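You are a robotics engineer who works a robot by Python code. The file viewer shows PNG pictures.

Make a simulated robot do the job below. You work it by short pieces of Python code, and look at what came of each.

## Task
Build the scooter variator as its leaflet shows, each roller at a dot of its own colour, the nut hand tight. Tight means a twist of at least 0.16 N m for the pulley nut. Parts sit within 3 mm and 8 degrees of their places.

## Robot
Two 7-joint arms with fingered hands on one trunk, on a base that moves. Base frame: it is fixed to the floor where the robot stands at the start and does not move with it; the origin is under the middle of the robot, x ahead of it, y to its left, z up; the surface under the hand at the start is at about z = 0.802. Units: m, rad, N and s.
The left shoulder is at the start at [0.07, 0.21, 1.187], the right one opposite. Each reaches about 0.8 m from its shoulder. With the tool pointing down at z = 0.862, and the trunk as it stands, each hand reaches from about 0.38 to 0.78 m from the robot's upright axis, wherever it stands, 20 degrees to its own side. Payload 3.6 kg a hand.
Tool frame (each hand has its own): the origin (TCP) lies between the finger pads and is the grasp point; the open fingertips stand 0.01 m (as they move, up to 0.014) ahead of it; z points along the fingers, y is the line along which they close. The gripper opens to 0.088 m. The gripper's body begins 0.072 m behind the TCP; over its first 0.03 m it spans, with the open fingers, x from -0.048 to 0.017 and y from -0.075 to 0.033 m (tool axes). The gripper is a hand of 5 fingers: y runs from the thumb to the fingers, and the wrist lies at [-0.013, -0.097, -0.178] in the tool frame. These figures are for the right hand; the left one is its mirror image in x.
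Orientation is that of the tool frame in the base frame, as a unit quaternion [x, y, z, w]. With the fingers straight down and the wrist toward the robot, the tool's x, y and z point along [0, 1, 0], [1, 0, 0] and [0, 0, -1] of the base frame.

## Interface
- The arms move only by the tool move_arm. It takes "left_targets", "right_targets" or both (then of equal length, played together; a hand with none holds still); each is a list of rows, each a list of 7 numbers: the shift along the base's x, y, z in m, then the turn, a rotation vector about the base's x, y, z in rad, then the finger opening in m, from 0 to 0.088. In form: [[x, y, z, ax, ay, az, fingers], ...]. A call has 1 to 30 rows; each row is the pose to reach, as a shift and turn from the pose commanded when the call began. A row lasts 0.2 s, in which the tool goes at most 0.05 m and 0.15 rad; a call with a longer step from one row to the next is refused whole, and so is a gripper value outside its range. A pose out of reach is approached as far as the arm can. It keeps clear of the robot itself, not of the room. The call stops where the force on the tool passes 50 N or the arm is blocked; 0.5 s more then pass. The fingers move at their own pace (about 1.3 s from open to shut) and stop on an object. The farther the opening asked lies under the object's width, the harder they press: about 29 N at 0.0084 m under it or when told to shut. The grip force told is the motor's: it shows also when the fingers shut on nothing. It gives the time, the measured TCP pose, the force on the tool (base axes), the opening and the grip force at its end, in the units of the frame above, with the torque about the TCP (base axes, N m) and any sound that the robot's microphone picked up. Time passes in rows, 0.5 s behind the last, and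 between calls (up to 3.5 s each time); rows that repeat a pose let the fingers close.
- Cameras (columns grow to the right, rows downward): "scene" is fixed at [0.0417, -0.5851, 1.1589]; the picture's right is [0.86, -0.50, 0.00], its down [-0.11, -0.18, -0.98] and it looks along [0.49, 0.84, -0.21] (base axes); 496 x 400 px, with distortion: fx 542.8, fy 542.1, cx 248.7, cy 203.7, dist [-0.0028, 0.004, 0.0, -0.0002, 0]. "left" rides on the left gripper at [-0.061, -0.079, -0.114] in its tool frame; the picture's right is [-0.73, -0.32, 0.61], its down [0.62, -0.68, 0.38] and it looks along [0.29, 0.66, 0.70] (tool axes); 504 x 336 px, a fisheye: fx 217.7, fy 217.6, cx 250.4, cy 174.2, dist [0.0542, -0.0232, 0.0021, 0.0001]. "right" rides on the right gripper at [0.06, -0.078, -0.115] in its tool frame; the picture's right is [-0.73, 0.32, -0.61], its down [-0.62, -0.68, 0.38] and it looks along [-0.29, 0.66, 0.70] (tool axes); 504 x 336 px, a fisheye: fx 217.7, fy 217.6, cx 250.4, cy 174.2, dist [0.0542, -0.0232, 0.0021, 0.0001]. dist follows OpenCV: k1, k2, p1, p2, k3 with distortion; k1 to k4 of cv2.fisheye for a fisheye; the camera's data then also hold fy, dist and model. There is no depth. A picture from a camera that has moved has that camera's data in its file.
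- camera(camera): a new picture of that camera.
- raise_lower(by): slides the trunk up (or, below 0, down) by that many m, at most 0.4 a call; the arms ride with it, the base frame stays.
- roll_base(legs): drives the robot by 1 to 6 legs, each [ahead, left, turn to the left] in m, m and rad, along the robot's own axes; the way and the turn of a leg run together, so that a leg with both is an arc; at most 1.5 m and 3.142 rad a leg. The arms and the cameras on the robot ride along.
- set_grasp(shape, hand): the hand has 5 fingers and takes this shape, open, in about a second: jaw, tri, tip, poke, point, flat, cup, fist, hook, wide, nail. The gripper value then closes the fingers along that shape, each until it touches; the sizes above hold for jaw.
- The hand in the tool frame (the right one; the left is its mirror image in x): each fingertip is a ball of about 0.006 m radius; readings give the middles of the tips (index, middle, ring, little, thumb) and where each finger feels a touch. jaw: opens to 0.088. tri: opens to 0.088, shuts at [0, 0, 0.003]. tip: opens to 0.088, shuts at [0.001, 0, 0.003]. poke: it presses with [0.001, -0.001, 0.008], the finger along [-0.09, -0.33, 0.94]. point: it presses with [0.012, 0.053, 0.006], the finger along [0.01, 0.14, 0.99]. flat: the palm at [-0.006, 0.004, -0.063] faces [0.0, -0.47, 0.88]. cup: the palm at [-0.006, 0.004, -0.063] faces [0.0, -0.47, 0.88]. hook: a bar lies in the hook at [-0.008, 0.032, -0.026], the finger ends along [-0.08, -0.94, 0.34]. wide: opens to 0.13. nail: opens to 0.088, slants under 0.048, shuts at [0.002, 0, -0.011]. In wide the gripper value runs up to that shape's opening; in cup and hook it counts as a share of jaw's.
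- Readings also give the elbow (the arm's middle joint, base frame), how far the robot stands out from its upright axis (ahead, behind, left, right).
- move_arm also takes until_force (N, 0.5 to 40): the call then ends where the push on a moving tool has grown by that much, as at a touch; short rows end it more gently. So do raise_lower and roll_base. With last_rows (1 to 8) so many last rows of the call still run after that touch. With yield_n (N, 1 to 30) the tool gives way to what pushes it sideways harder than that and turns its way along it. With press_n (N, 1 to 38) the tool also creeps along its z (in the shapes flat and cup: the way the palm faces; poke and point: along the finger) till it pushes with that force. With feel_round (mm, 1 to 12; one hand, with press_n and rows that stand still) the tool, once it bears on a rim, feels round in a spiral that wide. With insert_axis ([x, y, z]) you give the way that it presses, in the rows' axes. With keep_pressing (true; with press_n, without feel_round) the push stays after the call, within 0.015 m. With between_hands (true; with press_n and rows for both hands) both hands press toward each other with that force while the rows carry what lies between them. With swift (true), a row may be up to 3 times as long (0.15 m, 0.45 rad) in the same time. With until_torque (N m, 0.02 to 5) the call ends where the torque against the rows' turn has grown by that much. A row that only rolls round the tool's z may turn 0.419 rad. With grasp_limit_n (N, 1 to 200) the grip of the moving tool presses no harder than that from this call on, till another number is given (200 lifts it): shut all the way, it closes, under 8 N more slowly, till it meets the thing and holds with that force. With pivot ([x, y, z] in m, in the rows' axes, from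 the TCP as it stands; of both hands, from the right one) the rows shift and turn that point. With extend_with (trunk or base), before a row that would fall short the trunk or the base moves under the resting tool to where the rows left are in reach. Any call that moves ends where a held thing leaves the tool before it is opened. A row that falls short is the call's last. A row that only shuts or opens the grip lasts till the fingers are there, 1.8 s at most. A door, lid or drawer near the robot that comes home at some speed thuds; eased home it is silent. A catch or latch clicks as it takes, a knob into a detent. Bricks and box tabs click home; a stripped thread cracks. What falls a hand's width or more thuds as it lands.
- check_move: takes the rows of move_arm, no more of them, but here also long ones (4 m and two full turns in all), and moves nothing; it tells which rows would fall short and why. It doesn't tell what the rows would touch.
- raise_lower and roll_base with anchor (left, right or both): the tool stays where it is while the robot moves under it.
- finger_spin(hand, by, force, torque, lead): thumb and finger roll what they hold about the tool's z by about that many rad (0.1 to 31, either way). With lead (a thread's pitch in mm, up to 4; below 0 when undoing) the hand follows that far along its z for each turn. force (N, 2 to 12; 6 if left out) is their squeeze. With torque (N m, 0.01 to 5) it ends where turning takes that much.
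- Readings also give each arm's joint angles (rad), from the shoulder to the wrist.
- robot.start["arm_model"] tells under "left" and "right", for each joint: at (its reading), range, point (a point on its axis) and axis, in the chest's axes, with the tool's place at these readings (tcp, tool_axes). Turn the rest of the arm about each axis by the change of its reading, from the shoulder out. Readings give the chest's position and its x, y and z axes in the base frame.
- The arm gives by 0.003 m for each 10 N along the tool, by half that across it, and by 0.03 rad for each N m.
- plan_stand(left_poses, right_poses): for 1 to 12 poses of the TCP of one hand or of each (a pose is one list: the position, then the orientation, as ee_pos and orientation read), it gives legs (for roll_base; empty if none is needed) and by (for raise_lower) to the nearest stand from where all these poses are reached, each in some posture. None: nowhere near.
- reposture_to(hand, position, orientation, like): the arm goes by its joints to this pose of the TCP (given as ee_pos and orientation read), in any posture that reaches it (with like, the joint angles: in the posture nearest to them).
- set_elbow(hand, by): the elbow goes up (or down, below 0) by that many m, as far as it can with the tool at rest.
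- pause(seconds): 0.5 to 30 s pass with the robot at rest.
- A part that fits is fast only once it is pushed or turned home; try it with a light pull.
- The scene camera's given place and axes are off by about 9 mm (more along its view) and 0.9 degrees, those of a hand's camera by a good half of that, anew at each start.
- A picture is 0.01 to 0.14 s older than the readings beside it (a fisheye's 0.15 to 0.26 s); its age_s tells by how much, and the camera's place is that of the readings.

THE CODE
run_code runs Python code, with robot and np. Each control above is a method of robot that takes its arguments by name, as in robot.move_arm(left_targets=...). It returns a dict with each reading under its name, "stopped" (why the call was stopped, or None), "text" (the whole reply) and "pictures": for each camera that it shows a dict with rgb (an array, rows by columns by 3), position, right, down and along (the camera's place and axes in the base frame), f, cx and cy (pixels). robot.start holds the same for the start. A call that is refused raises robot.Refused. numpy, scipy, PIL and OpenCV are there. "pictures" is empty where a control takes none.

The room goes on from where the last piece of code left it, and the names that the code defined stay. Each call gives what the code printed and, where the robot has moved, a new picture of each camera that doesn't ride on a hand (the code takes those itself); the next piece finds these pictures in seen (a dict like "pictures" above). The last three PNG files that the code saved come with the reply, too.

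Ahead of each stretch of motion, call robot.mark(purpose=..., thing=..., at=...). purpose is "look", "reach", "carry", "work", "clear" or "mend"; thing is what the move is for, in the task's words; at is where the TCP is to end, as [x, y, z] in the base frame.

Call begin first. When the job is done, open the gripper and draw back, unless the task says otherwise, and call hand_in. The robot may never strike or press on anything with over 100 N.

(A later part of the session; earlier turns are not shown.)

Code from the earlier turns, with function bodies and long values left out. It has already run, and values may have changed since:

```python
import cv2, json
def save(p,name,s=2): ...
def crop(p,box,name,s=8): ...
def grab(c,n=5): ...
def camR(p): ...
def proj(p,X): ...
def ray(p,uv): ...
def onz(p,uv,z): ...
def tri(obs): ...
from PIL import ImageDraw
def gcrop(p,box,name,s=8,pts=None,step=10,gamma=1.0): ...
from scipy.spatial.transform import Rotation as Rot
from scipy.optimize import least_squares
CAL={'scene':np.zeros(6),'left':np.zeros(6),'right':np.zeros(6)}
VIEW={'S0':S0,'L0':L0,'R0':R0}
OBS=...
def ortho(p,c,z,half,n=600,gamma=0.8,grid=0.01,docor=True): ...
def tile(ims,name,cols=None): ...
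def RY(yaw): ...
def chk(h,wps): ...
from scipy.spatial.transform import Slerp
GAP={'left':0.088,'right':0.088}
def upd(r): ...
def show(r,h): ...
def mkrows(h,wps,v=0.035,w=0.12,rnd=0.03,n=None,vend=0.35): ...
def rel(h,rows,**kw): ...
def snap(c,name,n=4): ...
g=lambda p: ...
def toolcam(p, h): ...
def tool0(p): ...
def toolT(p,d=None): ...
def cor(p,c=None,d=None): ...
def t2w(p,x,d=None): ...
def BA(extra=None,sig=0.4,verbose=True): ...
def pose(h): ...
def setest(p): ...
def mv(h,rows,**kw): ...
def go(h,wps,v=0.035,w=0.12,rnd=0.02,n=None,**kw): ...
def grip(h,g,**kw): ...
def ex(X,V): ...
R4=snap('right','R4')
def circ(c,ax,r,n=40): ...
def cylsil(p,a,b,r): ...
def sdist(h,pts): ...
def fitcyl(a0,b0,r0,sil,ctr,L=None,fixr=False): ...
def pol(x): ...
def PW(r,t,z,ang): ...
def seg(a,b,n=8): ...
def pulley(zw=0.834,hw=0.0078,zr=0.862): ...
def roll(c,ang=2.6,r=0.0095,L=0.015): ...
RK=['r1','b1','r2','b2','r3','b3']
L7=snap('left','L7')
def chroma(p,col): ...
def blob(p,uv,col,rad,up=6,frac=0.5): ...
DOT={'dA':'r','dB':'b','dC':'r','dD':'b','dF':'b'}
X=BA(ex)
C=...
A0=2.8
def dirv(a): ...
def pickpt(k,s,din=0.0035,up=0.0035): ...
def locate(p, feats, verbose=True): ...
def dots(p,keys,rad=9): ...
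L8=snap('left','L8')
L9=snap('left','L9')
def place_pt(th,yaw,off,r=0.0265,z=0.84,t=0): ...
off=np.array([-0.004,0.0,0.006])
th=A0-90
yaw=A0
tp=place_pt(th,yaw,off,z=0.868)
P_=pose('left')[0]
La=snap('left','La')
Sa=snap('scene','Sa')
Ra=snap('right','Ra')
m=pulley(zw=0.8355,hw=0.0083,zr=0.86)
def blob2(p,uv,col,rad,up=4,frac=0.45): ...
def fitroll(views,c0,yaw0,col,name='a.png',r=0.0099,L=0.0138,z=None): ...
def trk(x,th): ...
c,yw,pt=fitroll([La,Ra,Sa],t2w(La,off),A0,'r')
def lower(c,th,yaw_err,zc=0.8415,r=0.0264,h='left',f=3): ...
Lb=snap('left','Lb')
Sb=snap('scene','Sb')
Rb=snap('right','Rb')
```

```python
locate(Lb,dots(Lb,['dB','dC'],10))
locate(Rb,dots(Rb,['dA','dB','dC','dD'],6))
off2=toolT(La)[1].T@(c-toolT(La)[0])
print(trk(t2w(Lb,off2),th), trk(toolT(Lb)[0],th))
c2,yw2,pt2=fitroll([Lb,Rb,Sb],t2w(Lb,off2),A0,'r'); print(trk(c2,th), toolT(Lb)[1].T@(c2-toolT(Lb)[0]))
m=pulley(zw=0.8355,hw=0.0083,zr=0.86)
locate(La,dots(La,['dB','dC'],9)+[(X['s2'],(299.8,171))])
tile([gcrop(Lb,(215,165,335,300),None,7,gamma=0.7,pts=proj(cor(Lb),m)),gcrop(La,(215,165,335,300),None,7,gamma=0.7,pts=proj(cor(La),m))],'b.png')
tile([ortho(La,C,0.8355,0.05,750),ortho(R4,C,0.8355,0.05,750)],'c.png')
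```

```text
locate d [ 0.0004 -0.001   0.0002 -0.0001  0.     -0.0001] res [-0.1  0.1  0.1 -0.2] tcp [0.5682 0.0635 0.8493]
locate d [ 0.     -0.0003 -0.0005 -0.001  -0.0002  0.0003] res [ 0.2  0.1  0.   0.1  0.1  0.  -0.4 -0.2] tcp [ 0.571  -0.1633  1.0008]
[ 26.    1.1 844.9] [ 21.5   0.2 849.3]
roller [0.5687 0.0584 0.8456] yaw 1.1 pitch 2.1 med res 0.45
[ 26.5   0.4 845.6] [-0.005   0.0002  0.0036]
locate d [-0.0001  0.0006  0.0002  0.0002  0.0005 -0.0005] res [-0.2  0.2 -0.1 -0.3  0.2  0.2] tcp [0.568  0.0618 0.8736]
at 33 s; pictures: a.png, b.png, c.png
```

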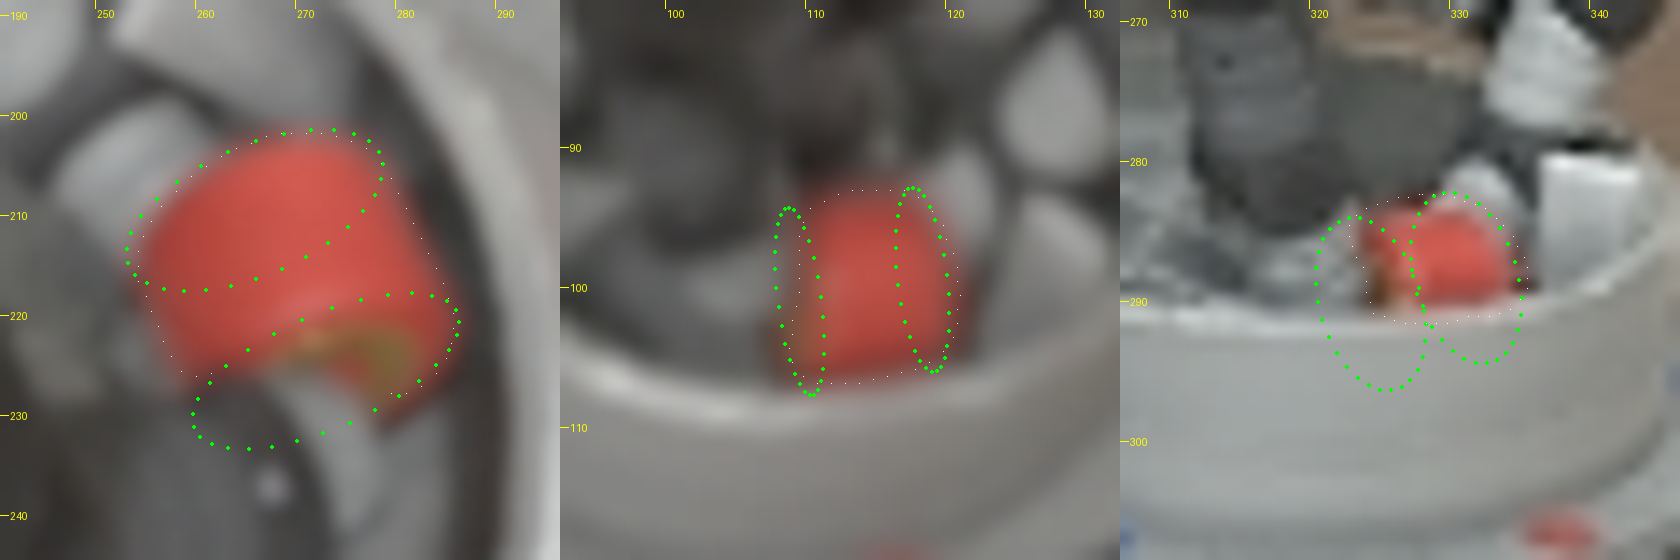

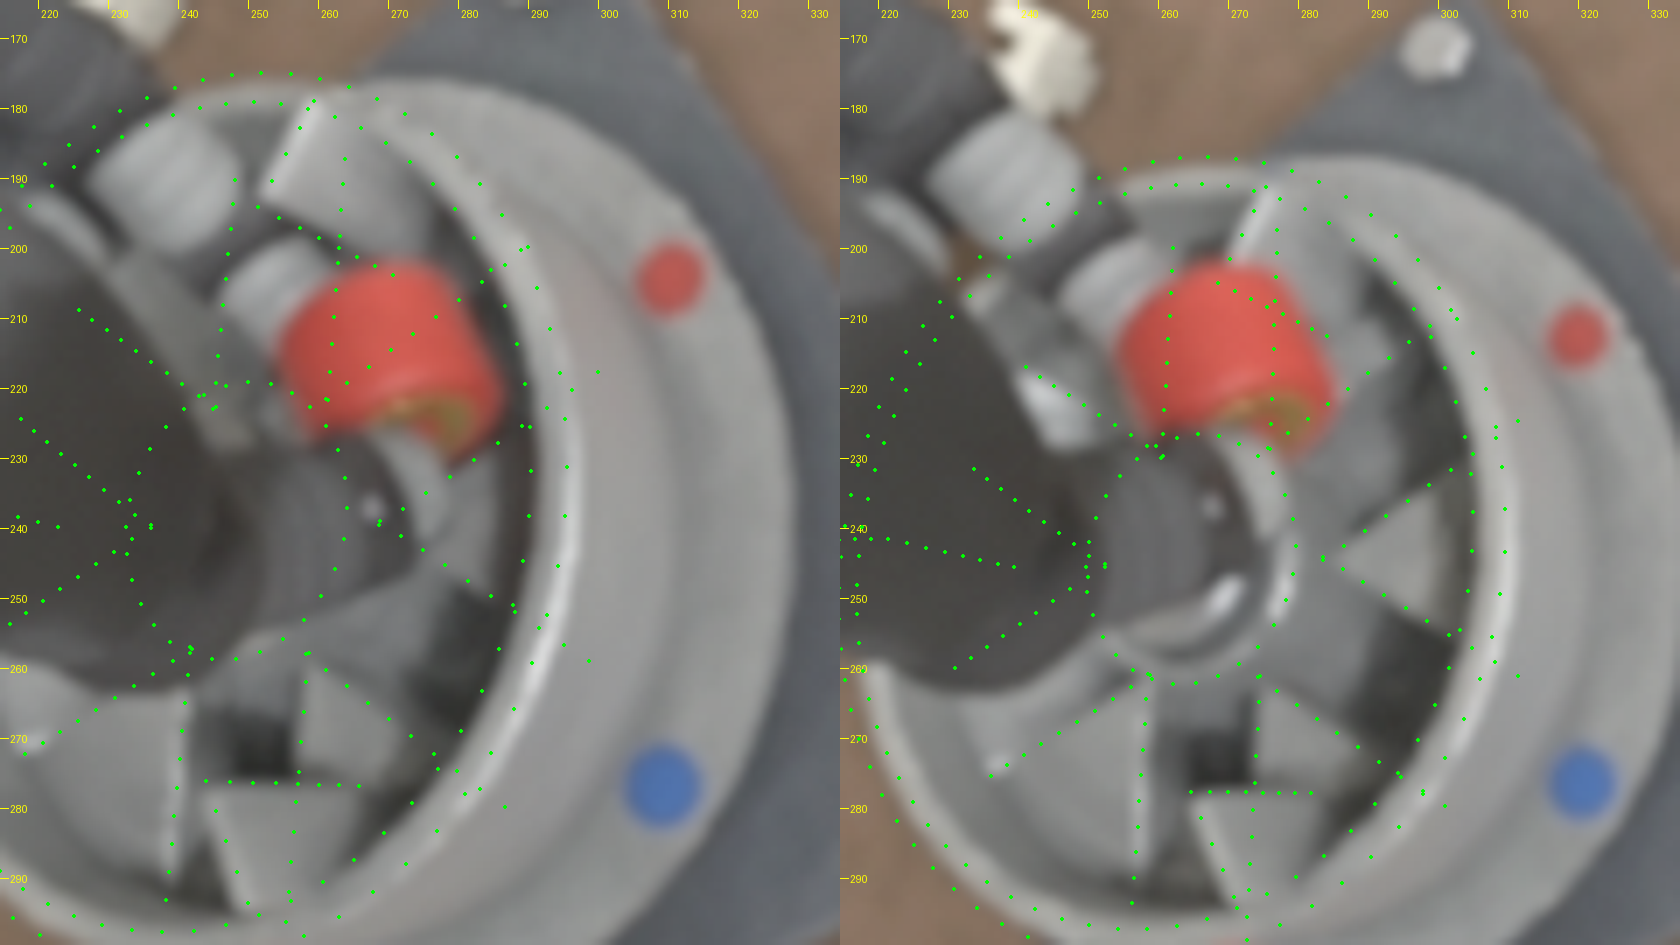

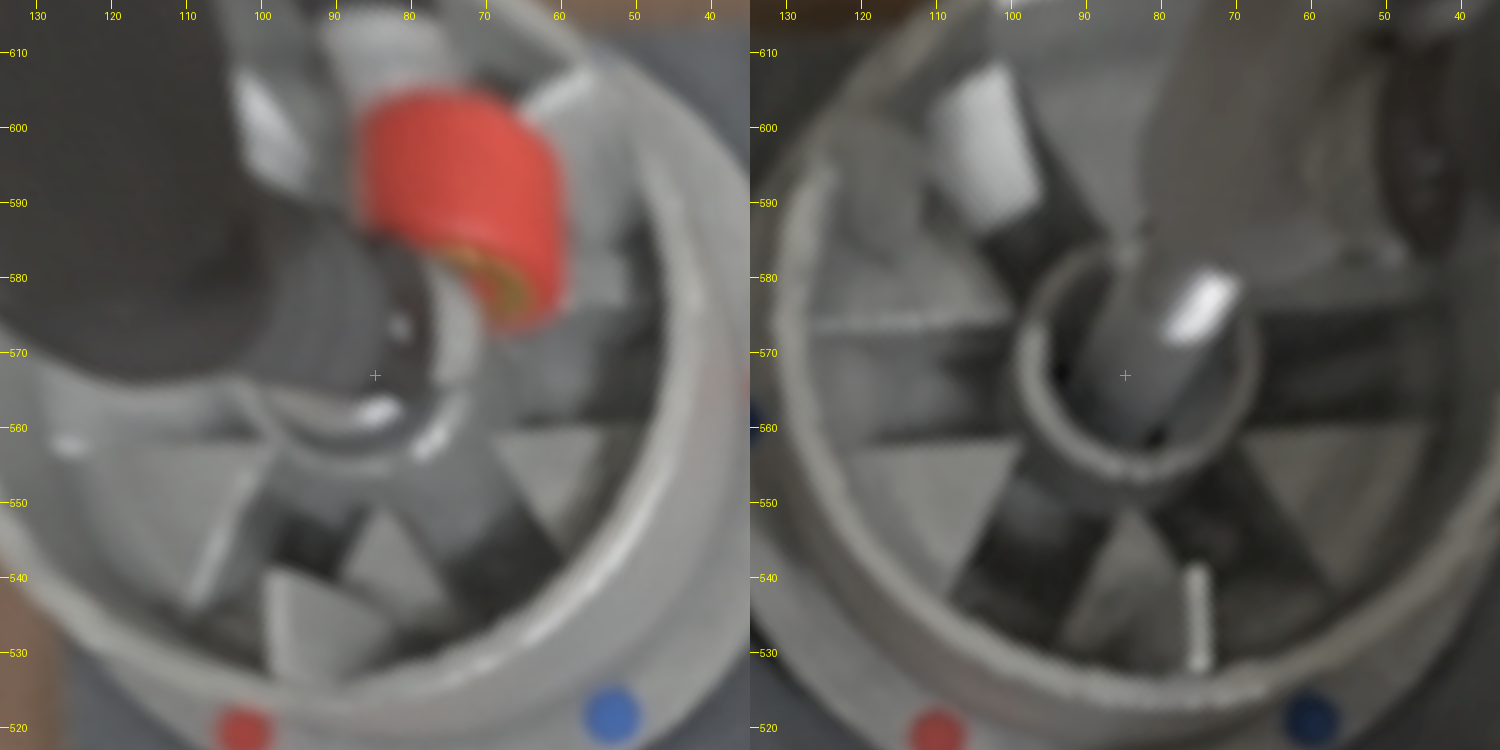

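```python
setest(Lb); P_,R_=pose('left')
d=-0.0008*dirv(th+90)+0.0004*dirv(th)
r=mv('left',[list(d)+[0,0,0,0],list(d+[0,0,-0.0015])+[0,0,0,0],list(d+[0,0,-0.003])+[0,0,0,0],list(d+[0,0,-0.004])+[0,0,0,0]],until_force=3)
Lb=snap('left','Lb2');Sb=snap('scene','Sb2');Rb=snap('right','Rb2')
locate(Lb,dots(Lb,['dB','dC'],10)); print(trk(t2w(Lb,off2),th), trk(toolT(Lb)[0],th))
tile([gcrop(Lb,(215,165,325,275),None,7,gamma=0.7),gcrop(Rb,(60,40,160,135),None,8,gamma=0.8),gcrop(Sb,(285,235,365,315),None,10,gamma=0.8)],'b.png',2)
```

```text
left t 33.9 stop stopped in row 4 (left hand): the force on the tool changed by as much as was asked; the commanded pose now lies on the row's line, as far along as the tool got pos [0.5676 0.0644 0.8497] yaw 3.9 z [-0.0086  0.0025 -1.    ] F [0.7, 0.9, -0.2] T [-0.02, 0.01, -0.02] gap 0.0112 grip 8.0
    left_fingertips: [[0.0001, 0.0107, 0.0037], [0.0066, -0.0013, -0.0503], [0.0213, -0.004, -0.0545], [0.0315, -0.0052, -0.0591], [0.0001, -0.0116, 0.0026]]
    left_touch: [[0.0004, 0.0066, 0.0036], -, -, -, [-0.0006, -0.0077, 0.0017]]
    left joints allow a turn about the tool's z of: [0.873, -1.396]
    stopped in row 4 (left hand): the force on the tool changed by as much as was asked; the commanded pose now lies on the row's line, as far along as the tool got
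locate d [ 0.0003 -0.0009  0.0002 -0.0001  0.     -0.0001] res [-0.1  0.1  0.1 -0.2] tcp [0.5679 0.0635 0.8494]
[ 26.    0.8 845. ] [ 21.4  -0.  849.4]
at 34 s; pictures: scene, b.png
```

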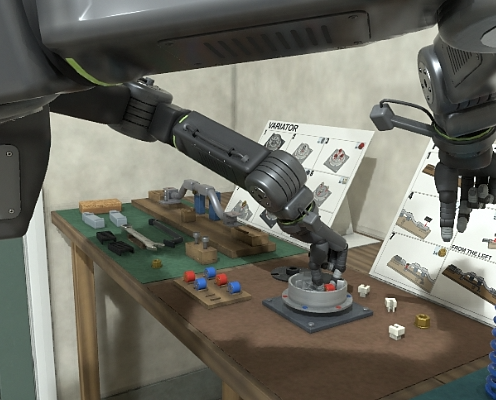

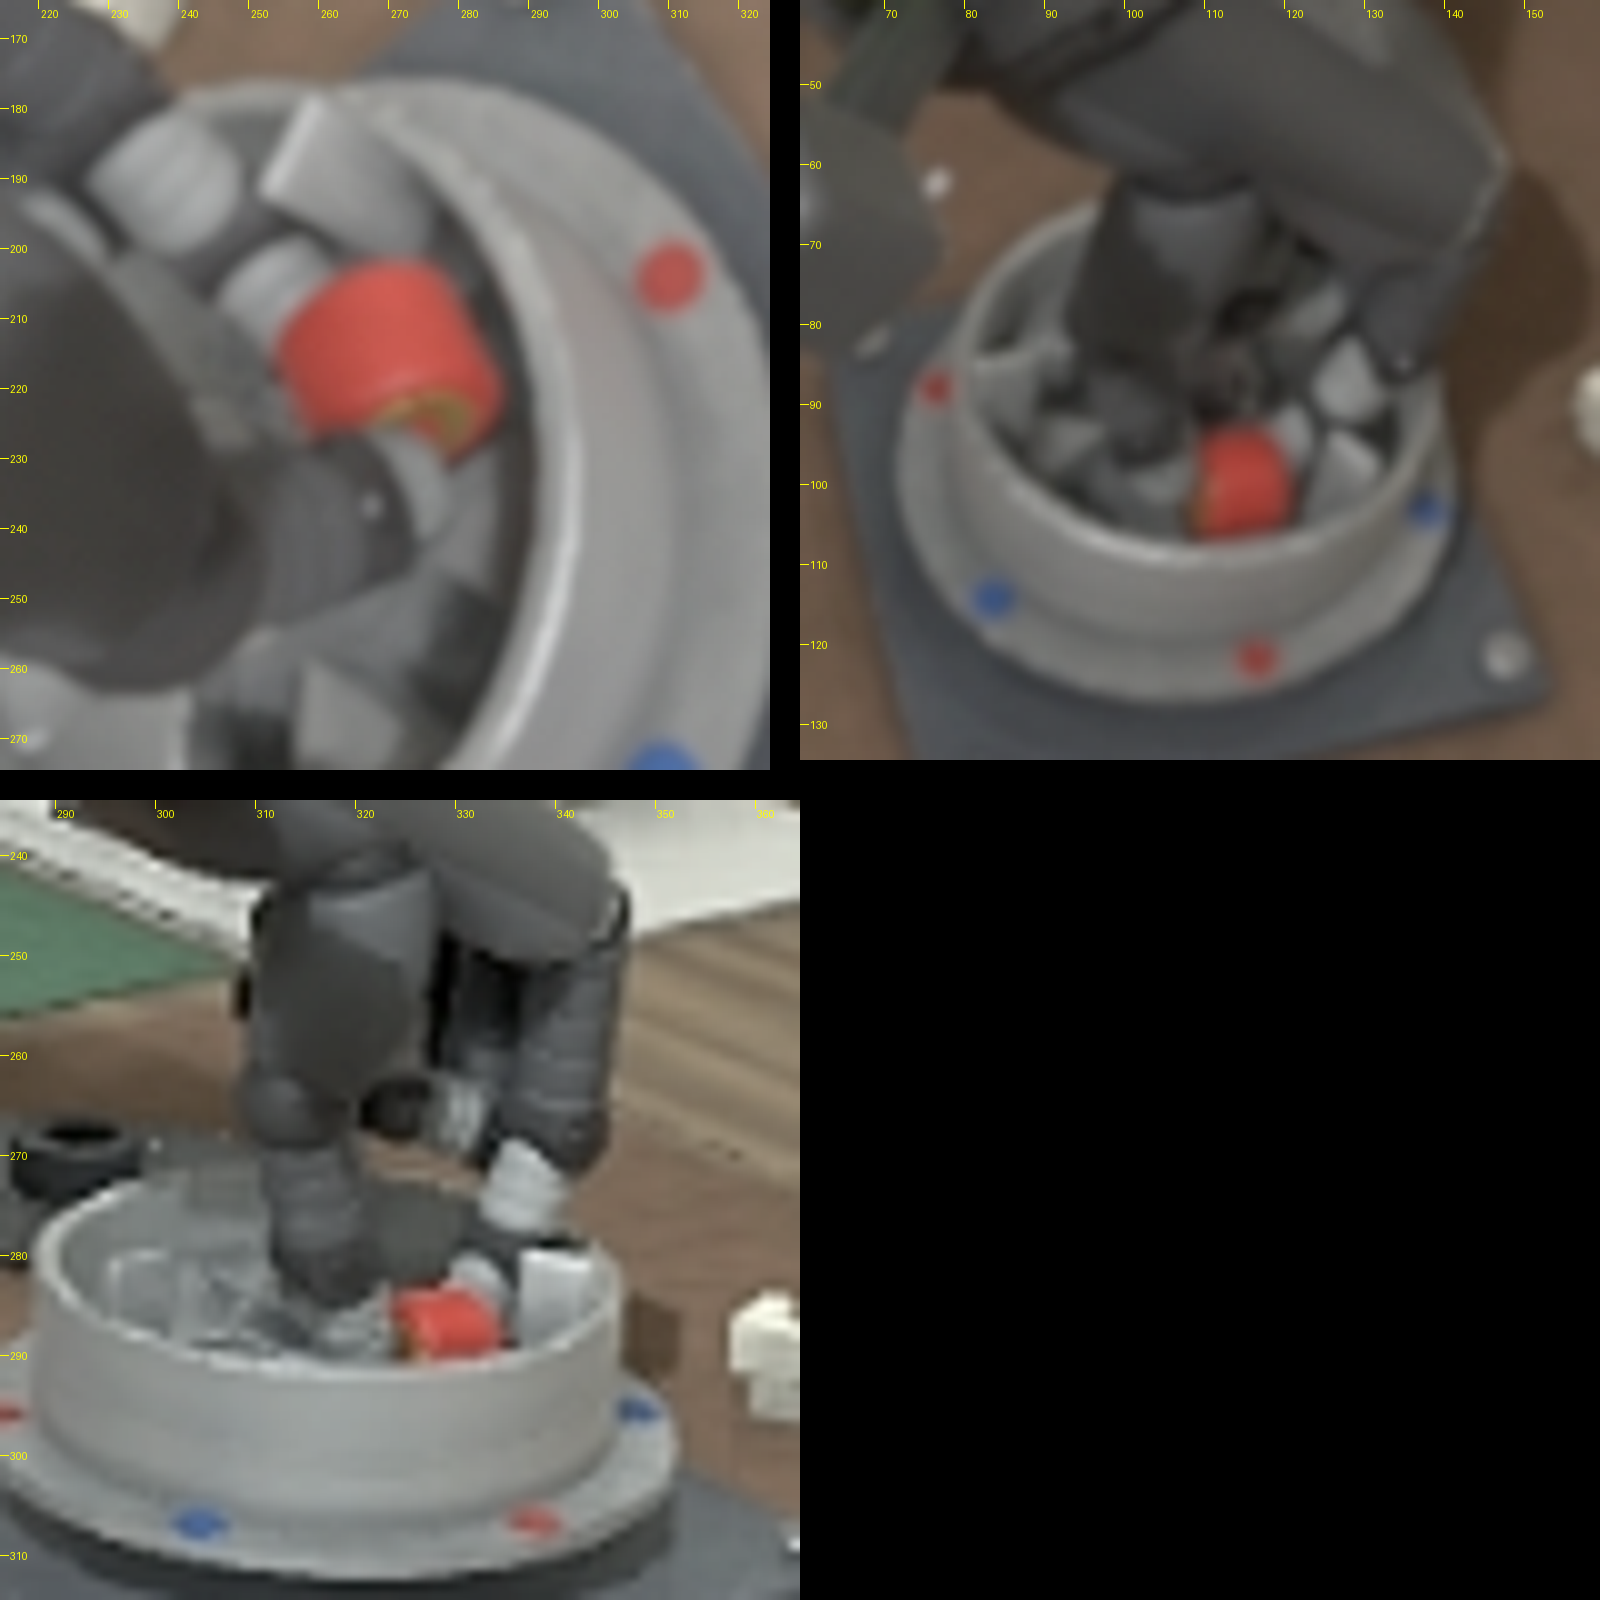

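```python
r=mv('left',[[0,0,0,0,0,0,0]]*3,press_n=2.5,keep_pressing=True)
```

```text
left t 34.7 stop None pos [0.5676 0.0642 0.8494] yaw 3.9 z [-0.0044  0.0041 -1.    ] F [1.0, 2.0, 3.6] T [0.05, 0.02, -0.02] gap 0.0112 grip 7.6
    left_mean force: [1.07, 1.31, 1.81]
    left_still pressing with: 2.5
    left_fingertips: [[0.0001, 0.0107, 0.0037], [0.0066, -0.0013, -0.0503], [0.0213, -0.004, -0.0545], [0.0315, -0.0052, -0.0591], [0.0001, -0.0116, 0.0026]]
    left_touch: [[0.0003, 0.0062, 0.0028], -, [0.0232, 0.0009, -0.0316], -, [0.0001, -0.0082, 0.0018]]
    right_mean force: [-0.04, -0.03, 0.14]
    left joints allow a turn about the tool's z of: [0.873, -1.396]
at 35 s; pictures: scene
```

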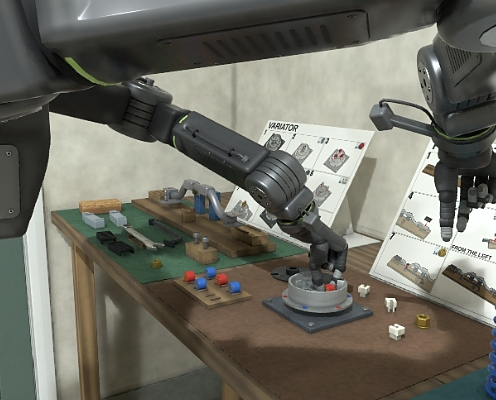

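```python
robot.mark(purpose='clear',thing='red roller',at=[0.568,0.063,0.91])
d=-0.0005*dirv(th+90)+[0,0,0.0006]
r=mv('left',[list(d)+[0,0,0,0],list(d)+[0,0,0,0.018]])
Lb=snap('left','Lb3');Sb=snap('scene','Sb3');Rb=snap('right','Rb3')
tile([gcrop(Lb,(215,165,325,275),None,7,gamma=0.7),gcrop(Rb,(60,40,160,135),None,8,gamma=0.8),gcrop(Sb,(285,235,365,315),None,10,gamma=0.8)],'b.png',2)
```

```text
meas-cmd mm [ 0.2  0.2 -0.5] rot [0.0013 0.0043 0.    ]
left t 35.8 stop None pos [0.5672 0.0642 0.8499] yaw 3.9 z [-0.0057  0.0045 -1.    ] F [2.6, -0.5, 2.9] T [0.1, 0.07, -0.06] gap 0.0159 grip 0.0
    left_fingertips: [[-0.0003, 0.0139, 0.0026], [0.0066, -0.0013, -0.0503], [0.0213, -0.004, -0.0545], [0.0315, -0.0052, -0.0591], [-0.0004, -0.0156, 0.0019]]
    left_touch: [-, -, [0.0227, 0.0018, -0.0317], -, -]
    left joints allow a turn about the tool's z of: [0.873, -1.396]
at 36 s; pictures: scene, b.png
```

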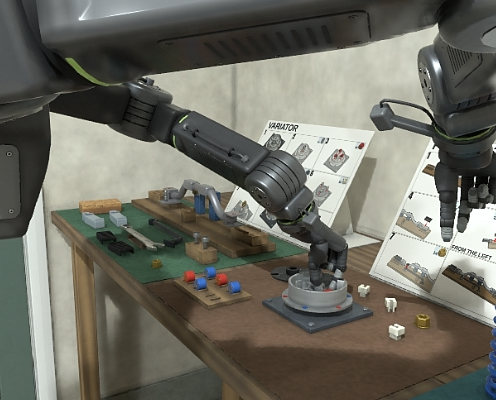

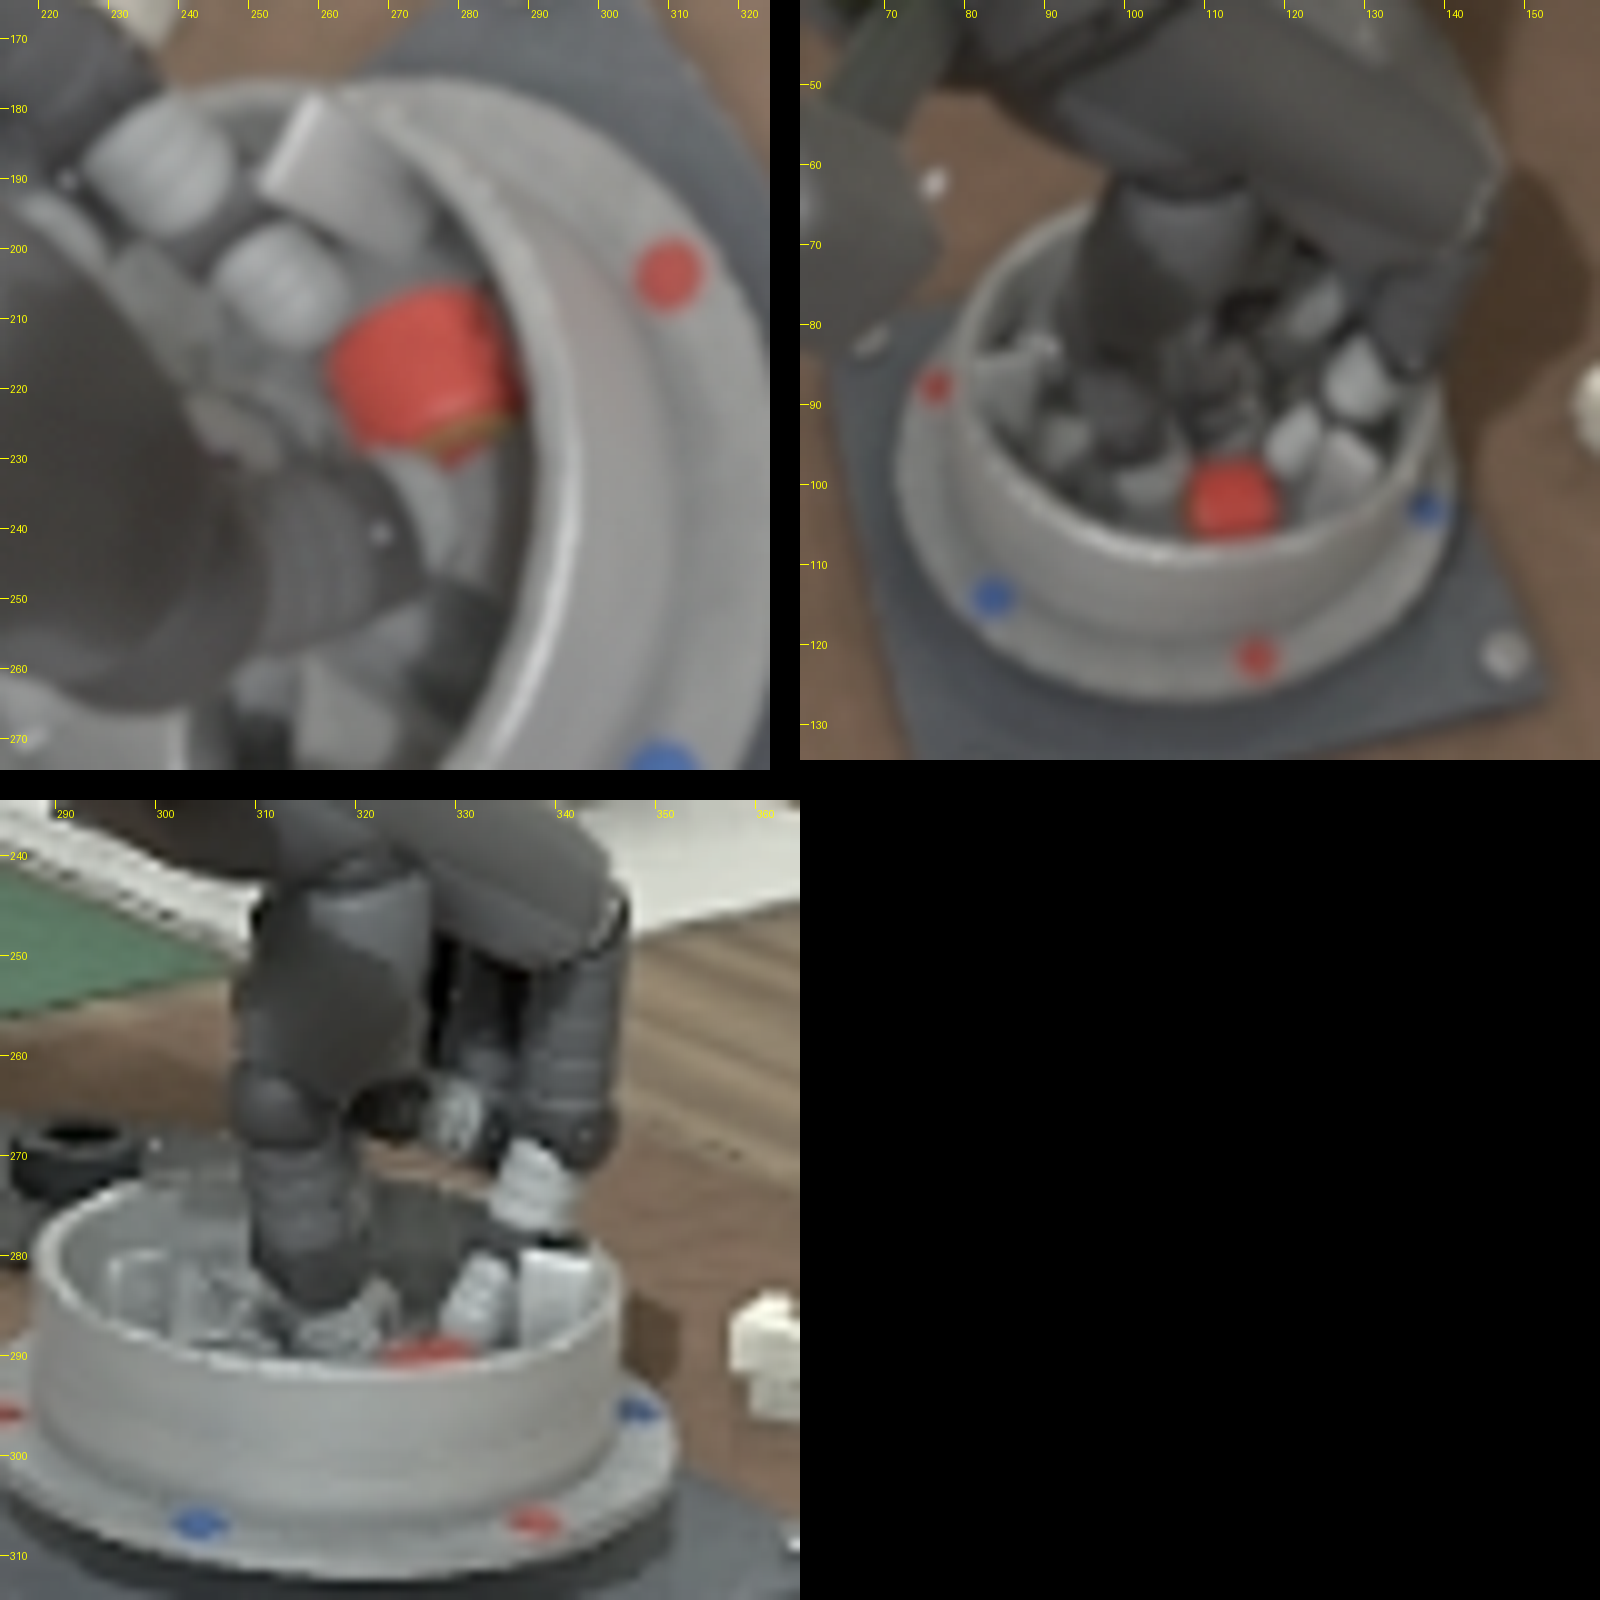

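```python
def to_roller(k,s,name,din=0.0036,up=0.0044):
    tp=pickpt(k,s,din,up); P_,R_=pose('left')
    robot.mark(purpose='reach',thing=name,at=list(tp))
    zt=R_.as_matrix()[:,2]
    w=[(P_-0.035*zt,None,GAP['left']),([P_[0],P_[1],0.912]+(-0.035*zt)*[1,1,0],None,0.022),(np.r_[0.35*P_[:2]+0.65*tp[:2],0.905],A0,0.026),(tp+[0,0,0.035],A0,0.026),(tp,A0,0.026)]
    r=go('left',w,v=0.03,rnd=0.014)
    L=snap('left','Lp_'+k);S=snap('scene','Sp_'+k)
    locate(L,dots(L,['dA','dB','dF'],7)); setest(L)
    P_,R_=toolT(L); print('roller in tool',R_.T@(X[k]-P_),'want',R_.T@(X[k]-tp))
    m=np.concatenate([roll(X[j],A0,r=0.01,L=0.014) for j in RK]); u,v=proj(cor(S),X[k])[0].astype(int)
    R=snap('right','Rp_'+k)
    tile([gcrop(L,(215,170,315,270),None,6,pts=proj(cor(L),m),gamma=0.8),gcrop(S,(u-25,v-30,u+25,v+20),None,12,gamma=0.8),gcrop(R,(70,55,145,130),None,8,gamma=0.7)],'a.png')
    return tp
tp=to_roller('r3',-1,'red roller')
```

```text
meas-cmd mm [-2.5 -0.5 -0.5] rot [-0.0014 -0.0014  0.002 ]
left t 38.7 stop None pos [0.4706 0.2379 0.8268] yaw 2.8 z [ 0.0004 -0.0004 -1.    ] F [-0.2, 0.4, -0.1] T [0.02, -0.02, 0.01] gap 0.0259 grip 0.1
    left_fingertips: [[0.0003, 0.0188, 0.0041], [0.0066, -0.0034, -0.0401], [0.0208, -0.0054, -0.0461], [0.0297, -0.0065, -0.0522], [0.0, -0.0194, 0.0015]]
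    left joints allow a turn about the tool's z of: [0.698, -1.92]
locate d [ 0.0007 -0.0003  0.0025 -0.0014 -0.0004  0.0007] res [-0.  -0.2  0.1 -0.1 -0.1  0.1] tcp [0.47   0.2375 0.8279]
roller in tool [0.0036 0.0014 0.0084] want [ 0.0031 -0.      0.0074]
at 39 s; pictures: scene, a.png
```

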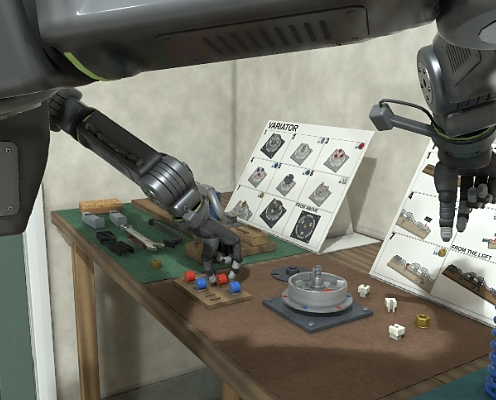

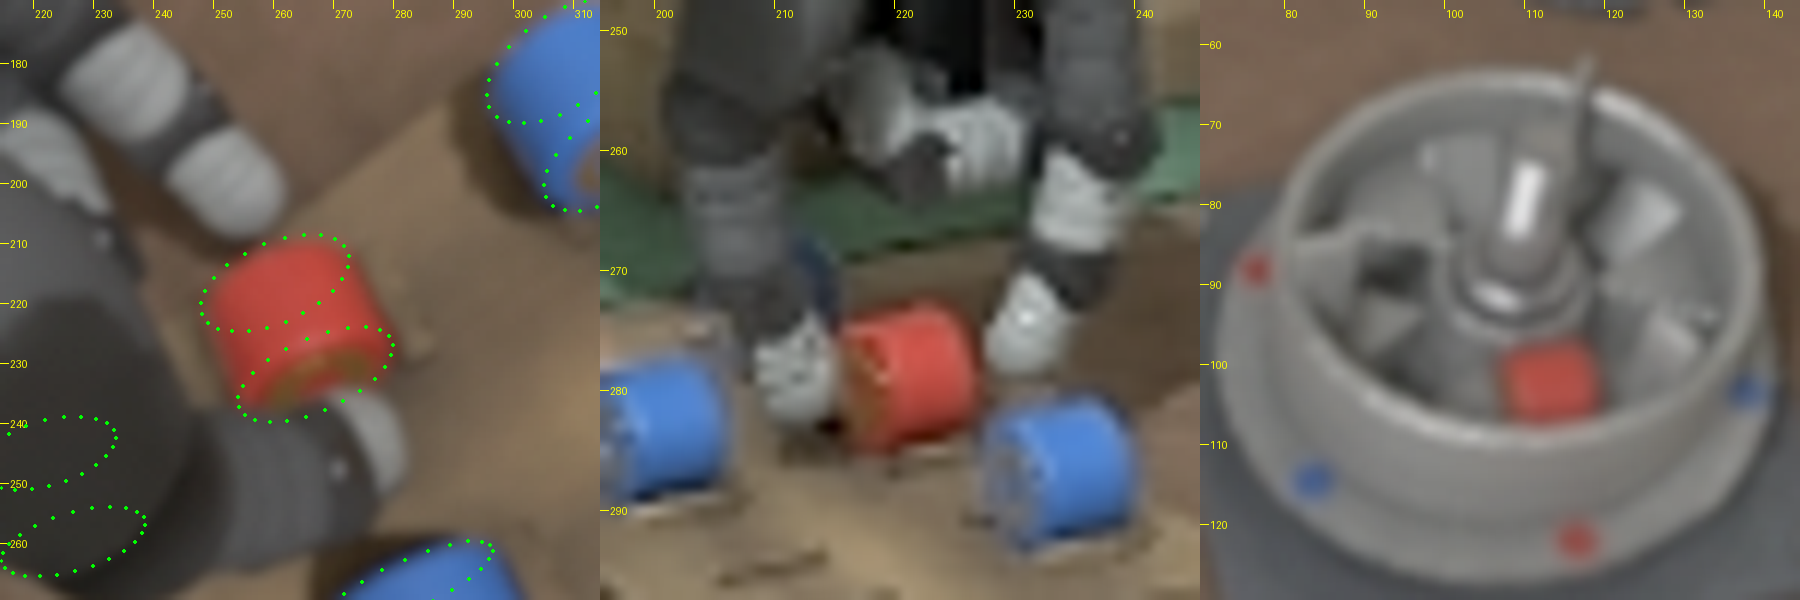

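```python
def Rplace(th,yaw,lean): return Rot.from_rotvec(-np.radians(lean)*dirv(th+90))*RY(yaw)
def carry_roller(k,tp,th,yaw,lean,col,name,keys,zh=0.868,r0=0.0268):
    P_,R_=pose('left'); d=tp-P_; Rp=Rplace(th,yaw,lean); off=RY(A0).inv().apply(X[k]-tp)-[0,0,0.0012]
    hp=PW(r0,0,zh,th)-Rp.apply(off); print(chk('left',[(hp,Rp),(hp-[0,0,0.03],Rp)]).split('\n')[0])
    r=mv('left',[list(d)+[0,0,0,0.021],list(d)+[0,0,0,0]],grasp_limit_n=8)
    assert r['left_finger_gap']>0.008
    robot.mark(purpose='carry',thing=name,at=list(PW(r0,0,0.842,th)-Rp.apply(off)))
    Rm=Slerp([0,1],Rot.concatenate([RY(A0),Rp]))(0.55)
    r=go('left',[(tp+[0,0,0.035],A0),(np.r_[0.55*tp[:2]+0.45*hp[:2],0.915],Rm),([hp[0],hp[1],0.912],Rp),(hp,Rp)],v=0.03,w=0.125,rnd=0.016)
    L=snap('left','Lh_'+k);S=snap('scene','Sh_'+k);R=snap('right','Rh_'+k)
    m=pulley(zw=0.8355,hw=0.0083,zr=0.86)
    tile([gcrop(L,(170,130,360,320),None,5,gamma=0.7,pts=np.r_[proj(cor(L),m),proj(cor(L),[X[j] for j in DOT])]),gcrop(R,(60,40,160,135),None,5,gamma=0.8),gcrop(S,(275,235,365,315),None,7,gamma=0.8)],'b.png',2)
    return L,S,R,off
th=A0+30; yaw=A0-60
L,S,R,off=carry_roller('r3',tp,th,yaw,12,'r','red roller',None)
```

```text
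every row is in reach
   meas-cmd mm [-1.   1.8 -1.9] rot [0.0008 0.0007 0.0005]
left t 40.5 stop None pos [0.4711 0.2386 0.8264] yaw 2.9 z [ 0.0019 -0.0019 -1.    ] F [1.0, 0.9, 0.1] T [-0.02, 0.02, 0.0] gap 0.0129 grip 8.2
    left_fingertips: [[-0.0008, 0.0108, 0.0028], [0.0075, -0.0033, -0.0449], [0.0208, -0.0056, -0.0509], [0.0299, -0.0063, -0.0557], [0.0004, -0.0126, 0.0019]]
    left_touch: [[-0.0013, 0.0075, 0.0037], -, -, -, [-0.0006, -0.0078, 0.0024]]
    left joints allow a turn about the tool's z of: [0.698, -1.92]
   meas-cmd mm [ 0.6 -1.3 -2.1] rot [-0.0029 -0.0001 -0.0023]
left t 43.7 stop None pos [0.586  0.0967 0.8728] yaw -57.2 z [ 0.1749  0.1116 -0.9782] F [0.0, -0.5, -0.4] T [0.01, 0.01, 0.01] gap 0.0121 grip 8.7
    left_fingertips: [[-0.0008, 0.0108, 0.0028], [0.0076, -0.0023, -0.0497], [0.0212, -0.0041, -0.0556], [0.0309, -0.0051, -0.0583], [0.0004, -0.0126, 0.0019]]
    left_touch: [[-0.0017, 0.0071, 0.0025], -, -, -, [0.0003, -0.0074, 0.0021]]
    left joints allow a turn about the tool's z of: [0.0, 0.0]
at 44 s; pictures: scene, b.png
```

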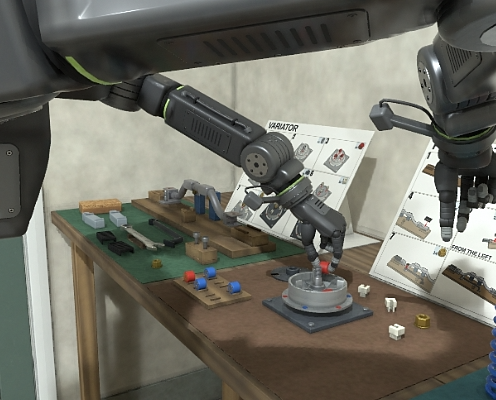

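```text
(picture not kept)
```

```python
def marks(p,name,keys,rad=10,shift=(0,0),screws=()):
    VIEW[name]=p; pts=[]
    for k in keys:
        uv=proj(cor(p),X[k])[0]+shift; c,_=blob(p,uv,DOT[k],rad); OBS[k][name]=tuple(c); pts.append(c)
    for k,uv in screws: OBS[k][name]=uv; pts.append(uv)
    return pts
pts=marks(L,'Lh3',['dA','dB','dF'],11,(2,-2),[('s4',(281.3,276.4))])
VIEW['La']=La
for k,c_ in zip(['dB','dC'],dots(La,['dB','dC'],9)): OBS[k]['La']=tuple(c_[1])
OBS['s2']['La']=(299.8,171)
marks(L8,'L8',['dA','dB','dF'],7); OBS['r2']['L8']=(271,219.3)
gcrop(L,(230,90,440,320),'c.png',5,gamma=0.7,pts=pts)
def updC():
    global C
    C=np.mean([np.mean([X[k][:2] for k in ['dA','dD']],0), np.mean([X[k][:2] for k in ['dC','dF']],0),np.mean([X[k][:2] for k in ['s1','s2','s3','s4']],0)],0); print('C',C)
X=BA(ex,verbose=False); updC(); print(CAL,L['d'],La['d'],L8['d'],L7['d'])
print({k:np.round(proj(cor(L),X[k])[0]-OBS[k]['Lh3'],1) for k in OBS if 'Lh3' in OBS[k]})
locate(R,dots(R,['dA','dB','dC','dD'],6))
c,yw,pt=fitroll([L,R,S],t2w(L,off),yaw,'r'); print(trk(c,th), toolT(L)[1].T@(c-toolT(L)[0]),trk(t2w(L,[0,0,0.0025]),th))
```

```text
C [0.5666 0.0847]
{'scene': array([ 0.0079, -0.0082,  0.0046, -0.0046, -0.0066, -0.0135]), 'left': array([-0.0072, -0.0042, -0.0029,  0.0054, -0.0036,  0.0127]), 'right': array([-0.0005, -0.0038,  0.0028, -0.0095, -0.0056, -0.0113])} [ 0.0004  0.0008  0.0012  0.0005 -0.      0.0002] [-0.0001  0.0003 -0.0002  0.0002  0.0004 -0.0002] [ 0.0002 -0.0008  0.0008 -0.0009 -0.0007 -0.0001] [ 0.0006  0.0001 -0.0003  0.0005 -0.0003 -0.0018]
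{'dA': array([-0.1,  0. ]), 'dB': array([ 0. , -0.3]), 's4': array([-0.2,  0.2]), 'dF': array([-0. ,  0.2])}
locate d [-0.0008  0.0001 -0.0002 -0.0002  0.0007  0.0015] res [-0.   0.  -0.   0.1  0.1  0.1 -0.3 -0.2] tcp [ 0.5712 -0.1625  1.0002]
roller [0.5893 0.0972 0.8693] yaw -55.9 pitch -3.8 med res 0.31
[ 25.8  -1.8 869.3] [ 0.0016 -0.0002  0.0035] [ 24.1  -2.  869.9]
at 44 s; pictures: c.png, a.png
```

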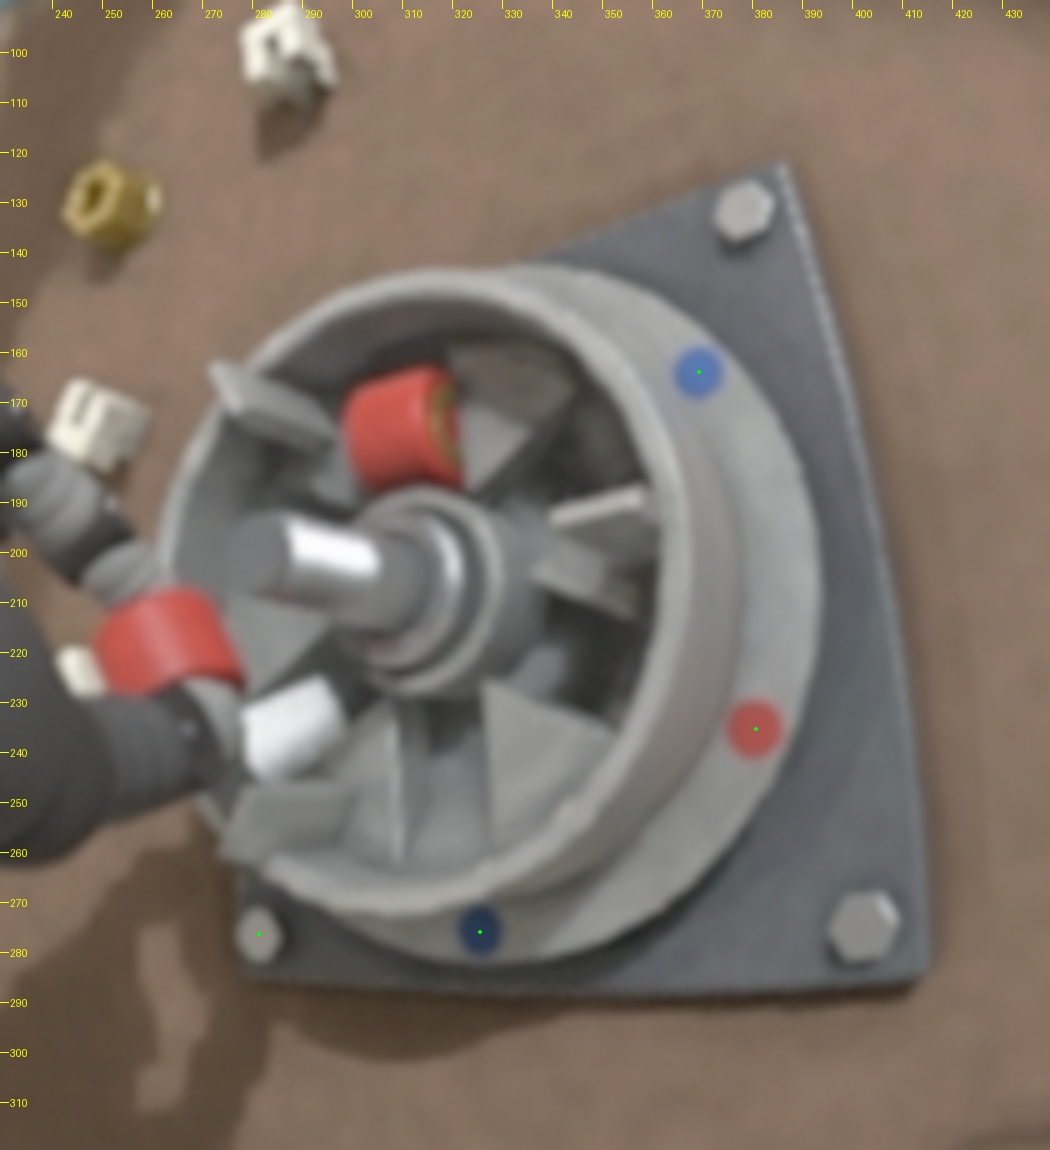

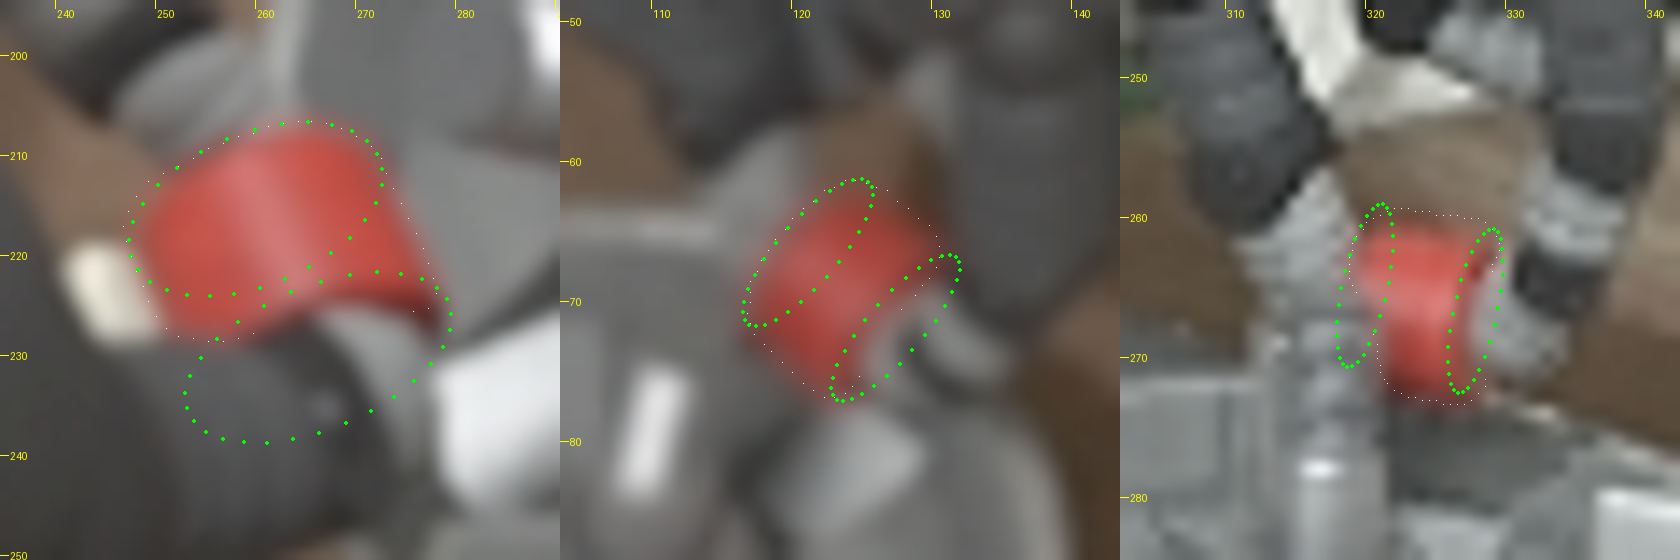

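```python
def lower(c,th,yaw,yw,pt,zc=0.8425,r=0.0264,h='left',f=3,k=0.6):
    P_,R_=pose(h)
    ax=dirv(yw)*np.cos(np.radians(pt))+[0,0,np.sin(np.radians(pt))]; Rc=Rot.from_rotvec(k*np.cross(ax,dirv(yaw))); o=Rc.apply(c-P_)
    a=PW(r,0,c[2]-0.003,th)-o; b=PW(r,0,zc,th)-o
    res=go(h,[(a,Rc*R_),(b,None)],n=8,rnd=0.002,until_force=f)
    return res,R_.inv().apply(c-P_)
def check_low(keys,o,th,name):
    L=snap('left',name);S=snap('scene','Sx');R=snap('right','Rx')
    locate(L,dots(L,keys,12)); setest(L); print('roller',trk(t2w(L,o),th),'tip',trk(t2w(L,[0,0,0.0025]),th))
    tile([gcrop(L,(205,150,345,290),None,5,gamma=0.7),gcrop(R,(70,50,150,130),None,8,gamma=0.8),gcrop(S,(285,245,355,305),None,9,gamma=0.8)],'b.png')
    return L,S,R
setest(L)
r,o=lower(c,th,yaw,yw,pt,r=0.0248)
L,S,R=check_low(['dA','dB','dF'],o,th,'Ll3')
```

```text
left t 45.4 stop stopped in row 6 (left hand): the force on the tool changed by as much as was asked; the commanded pose now lies on the row's line, as far along as the tool got pos [0.5857 0.0976 0.866 ] yaw -58.2 z [ 0.1947  0.0786 -0.9777] F [0.4, -1.1, -0.3] T [-0.01, -0.03, 0.0] gap 0.0121 grip 7.7
    left_fingertips: [[-0.0008, 0.0108, 0.0028], [0.0076, -0.0023, -0.0497], [0.0212, -0.0041, -0.0556], [0.0309, -0.0051, -0.0583], [-0.0009, -0.0118, 0.0019]]
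    left_touch: [[-0.0018, 0.008, 0.0026], -, -, -, [-0.0007, -0.0075, 0.0032]]
    left joints allow a turn about the tool's z of: [0.0, 0.0]
    stopped in row 6 (left hand): the force on the tool changed by as much as was asked; the commanded pose now lies on the row's line, as far along as the tool got
locate d [ 0.0003  0.0006 -0.0023  0.     -0.0003 -0.    ] res [-0.2  0.  -0.   0.3  0.3 -0.2] tcp [0.5863 0.0976 0.8629]
roller [ 25.7   0.2 859.8] tip [ 24.    0.1 860.4]
at 45 s; pictures: scene
```

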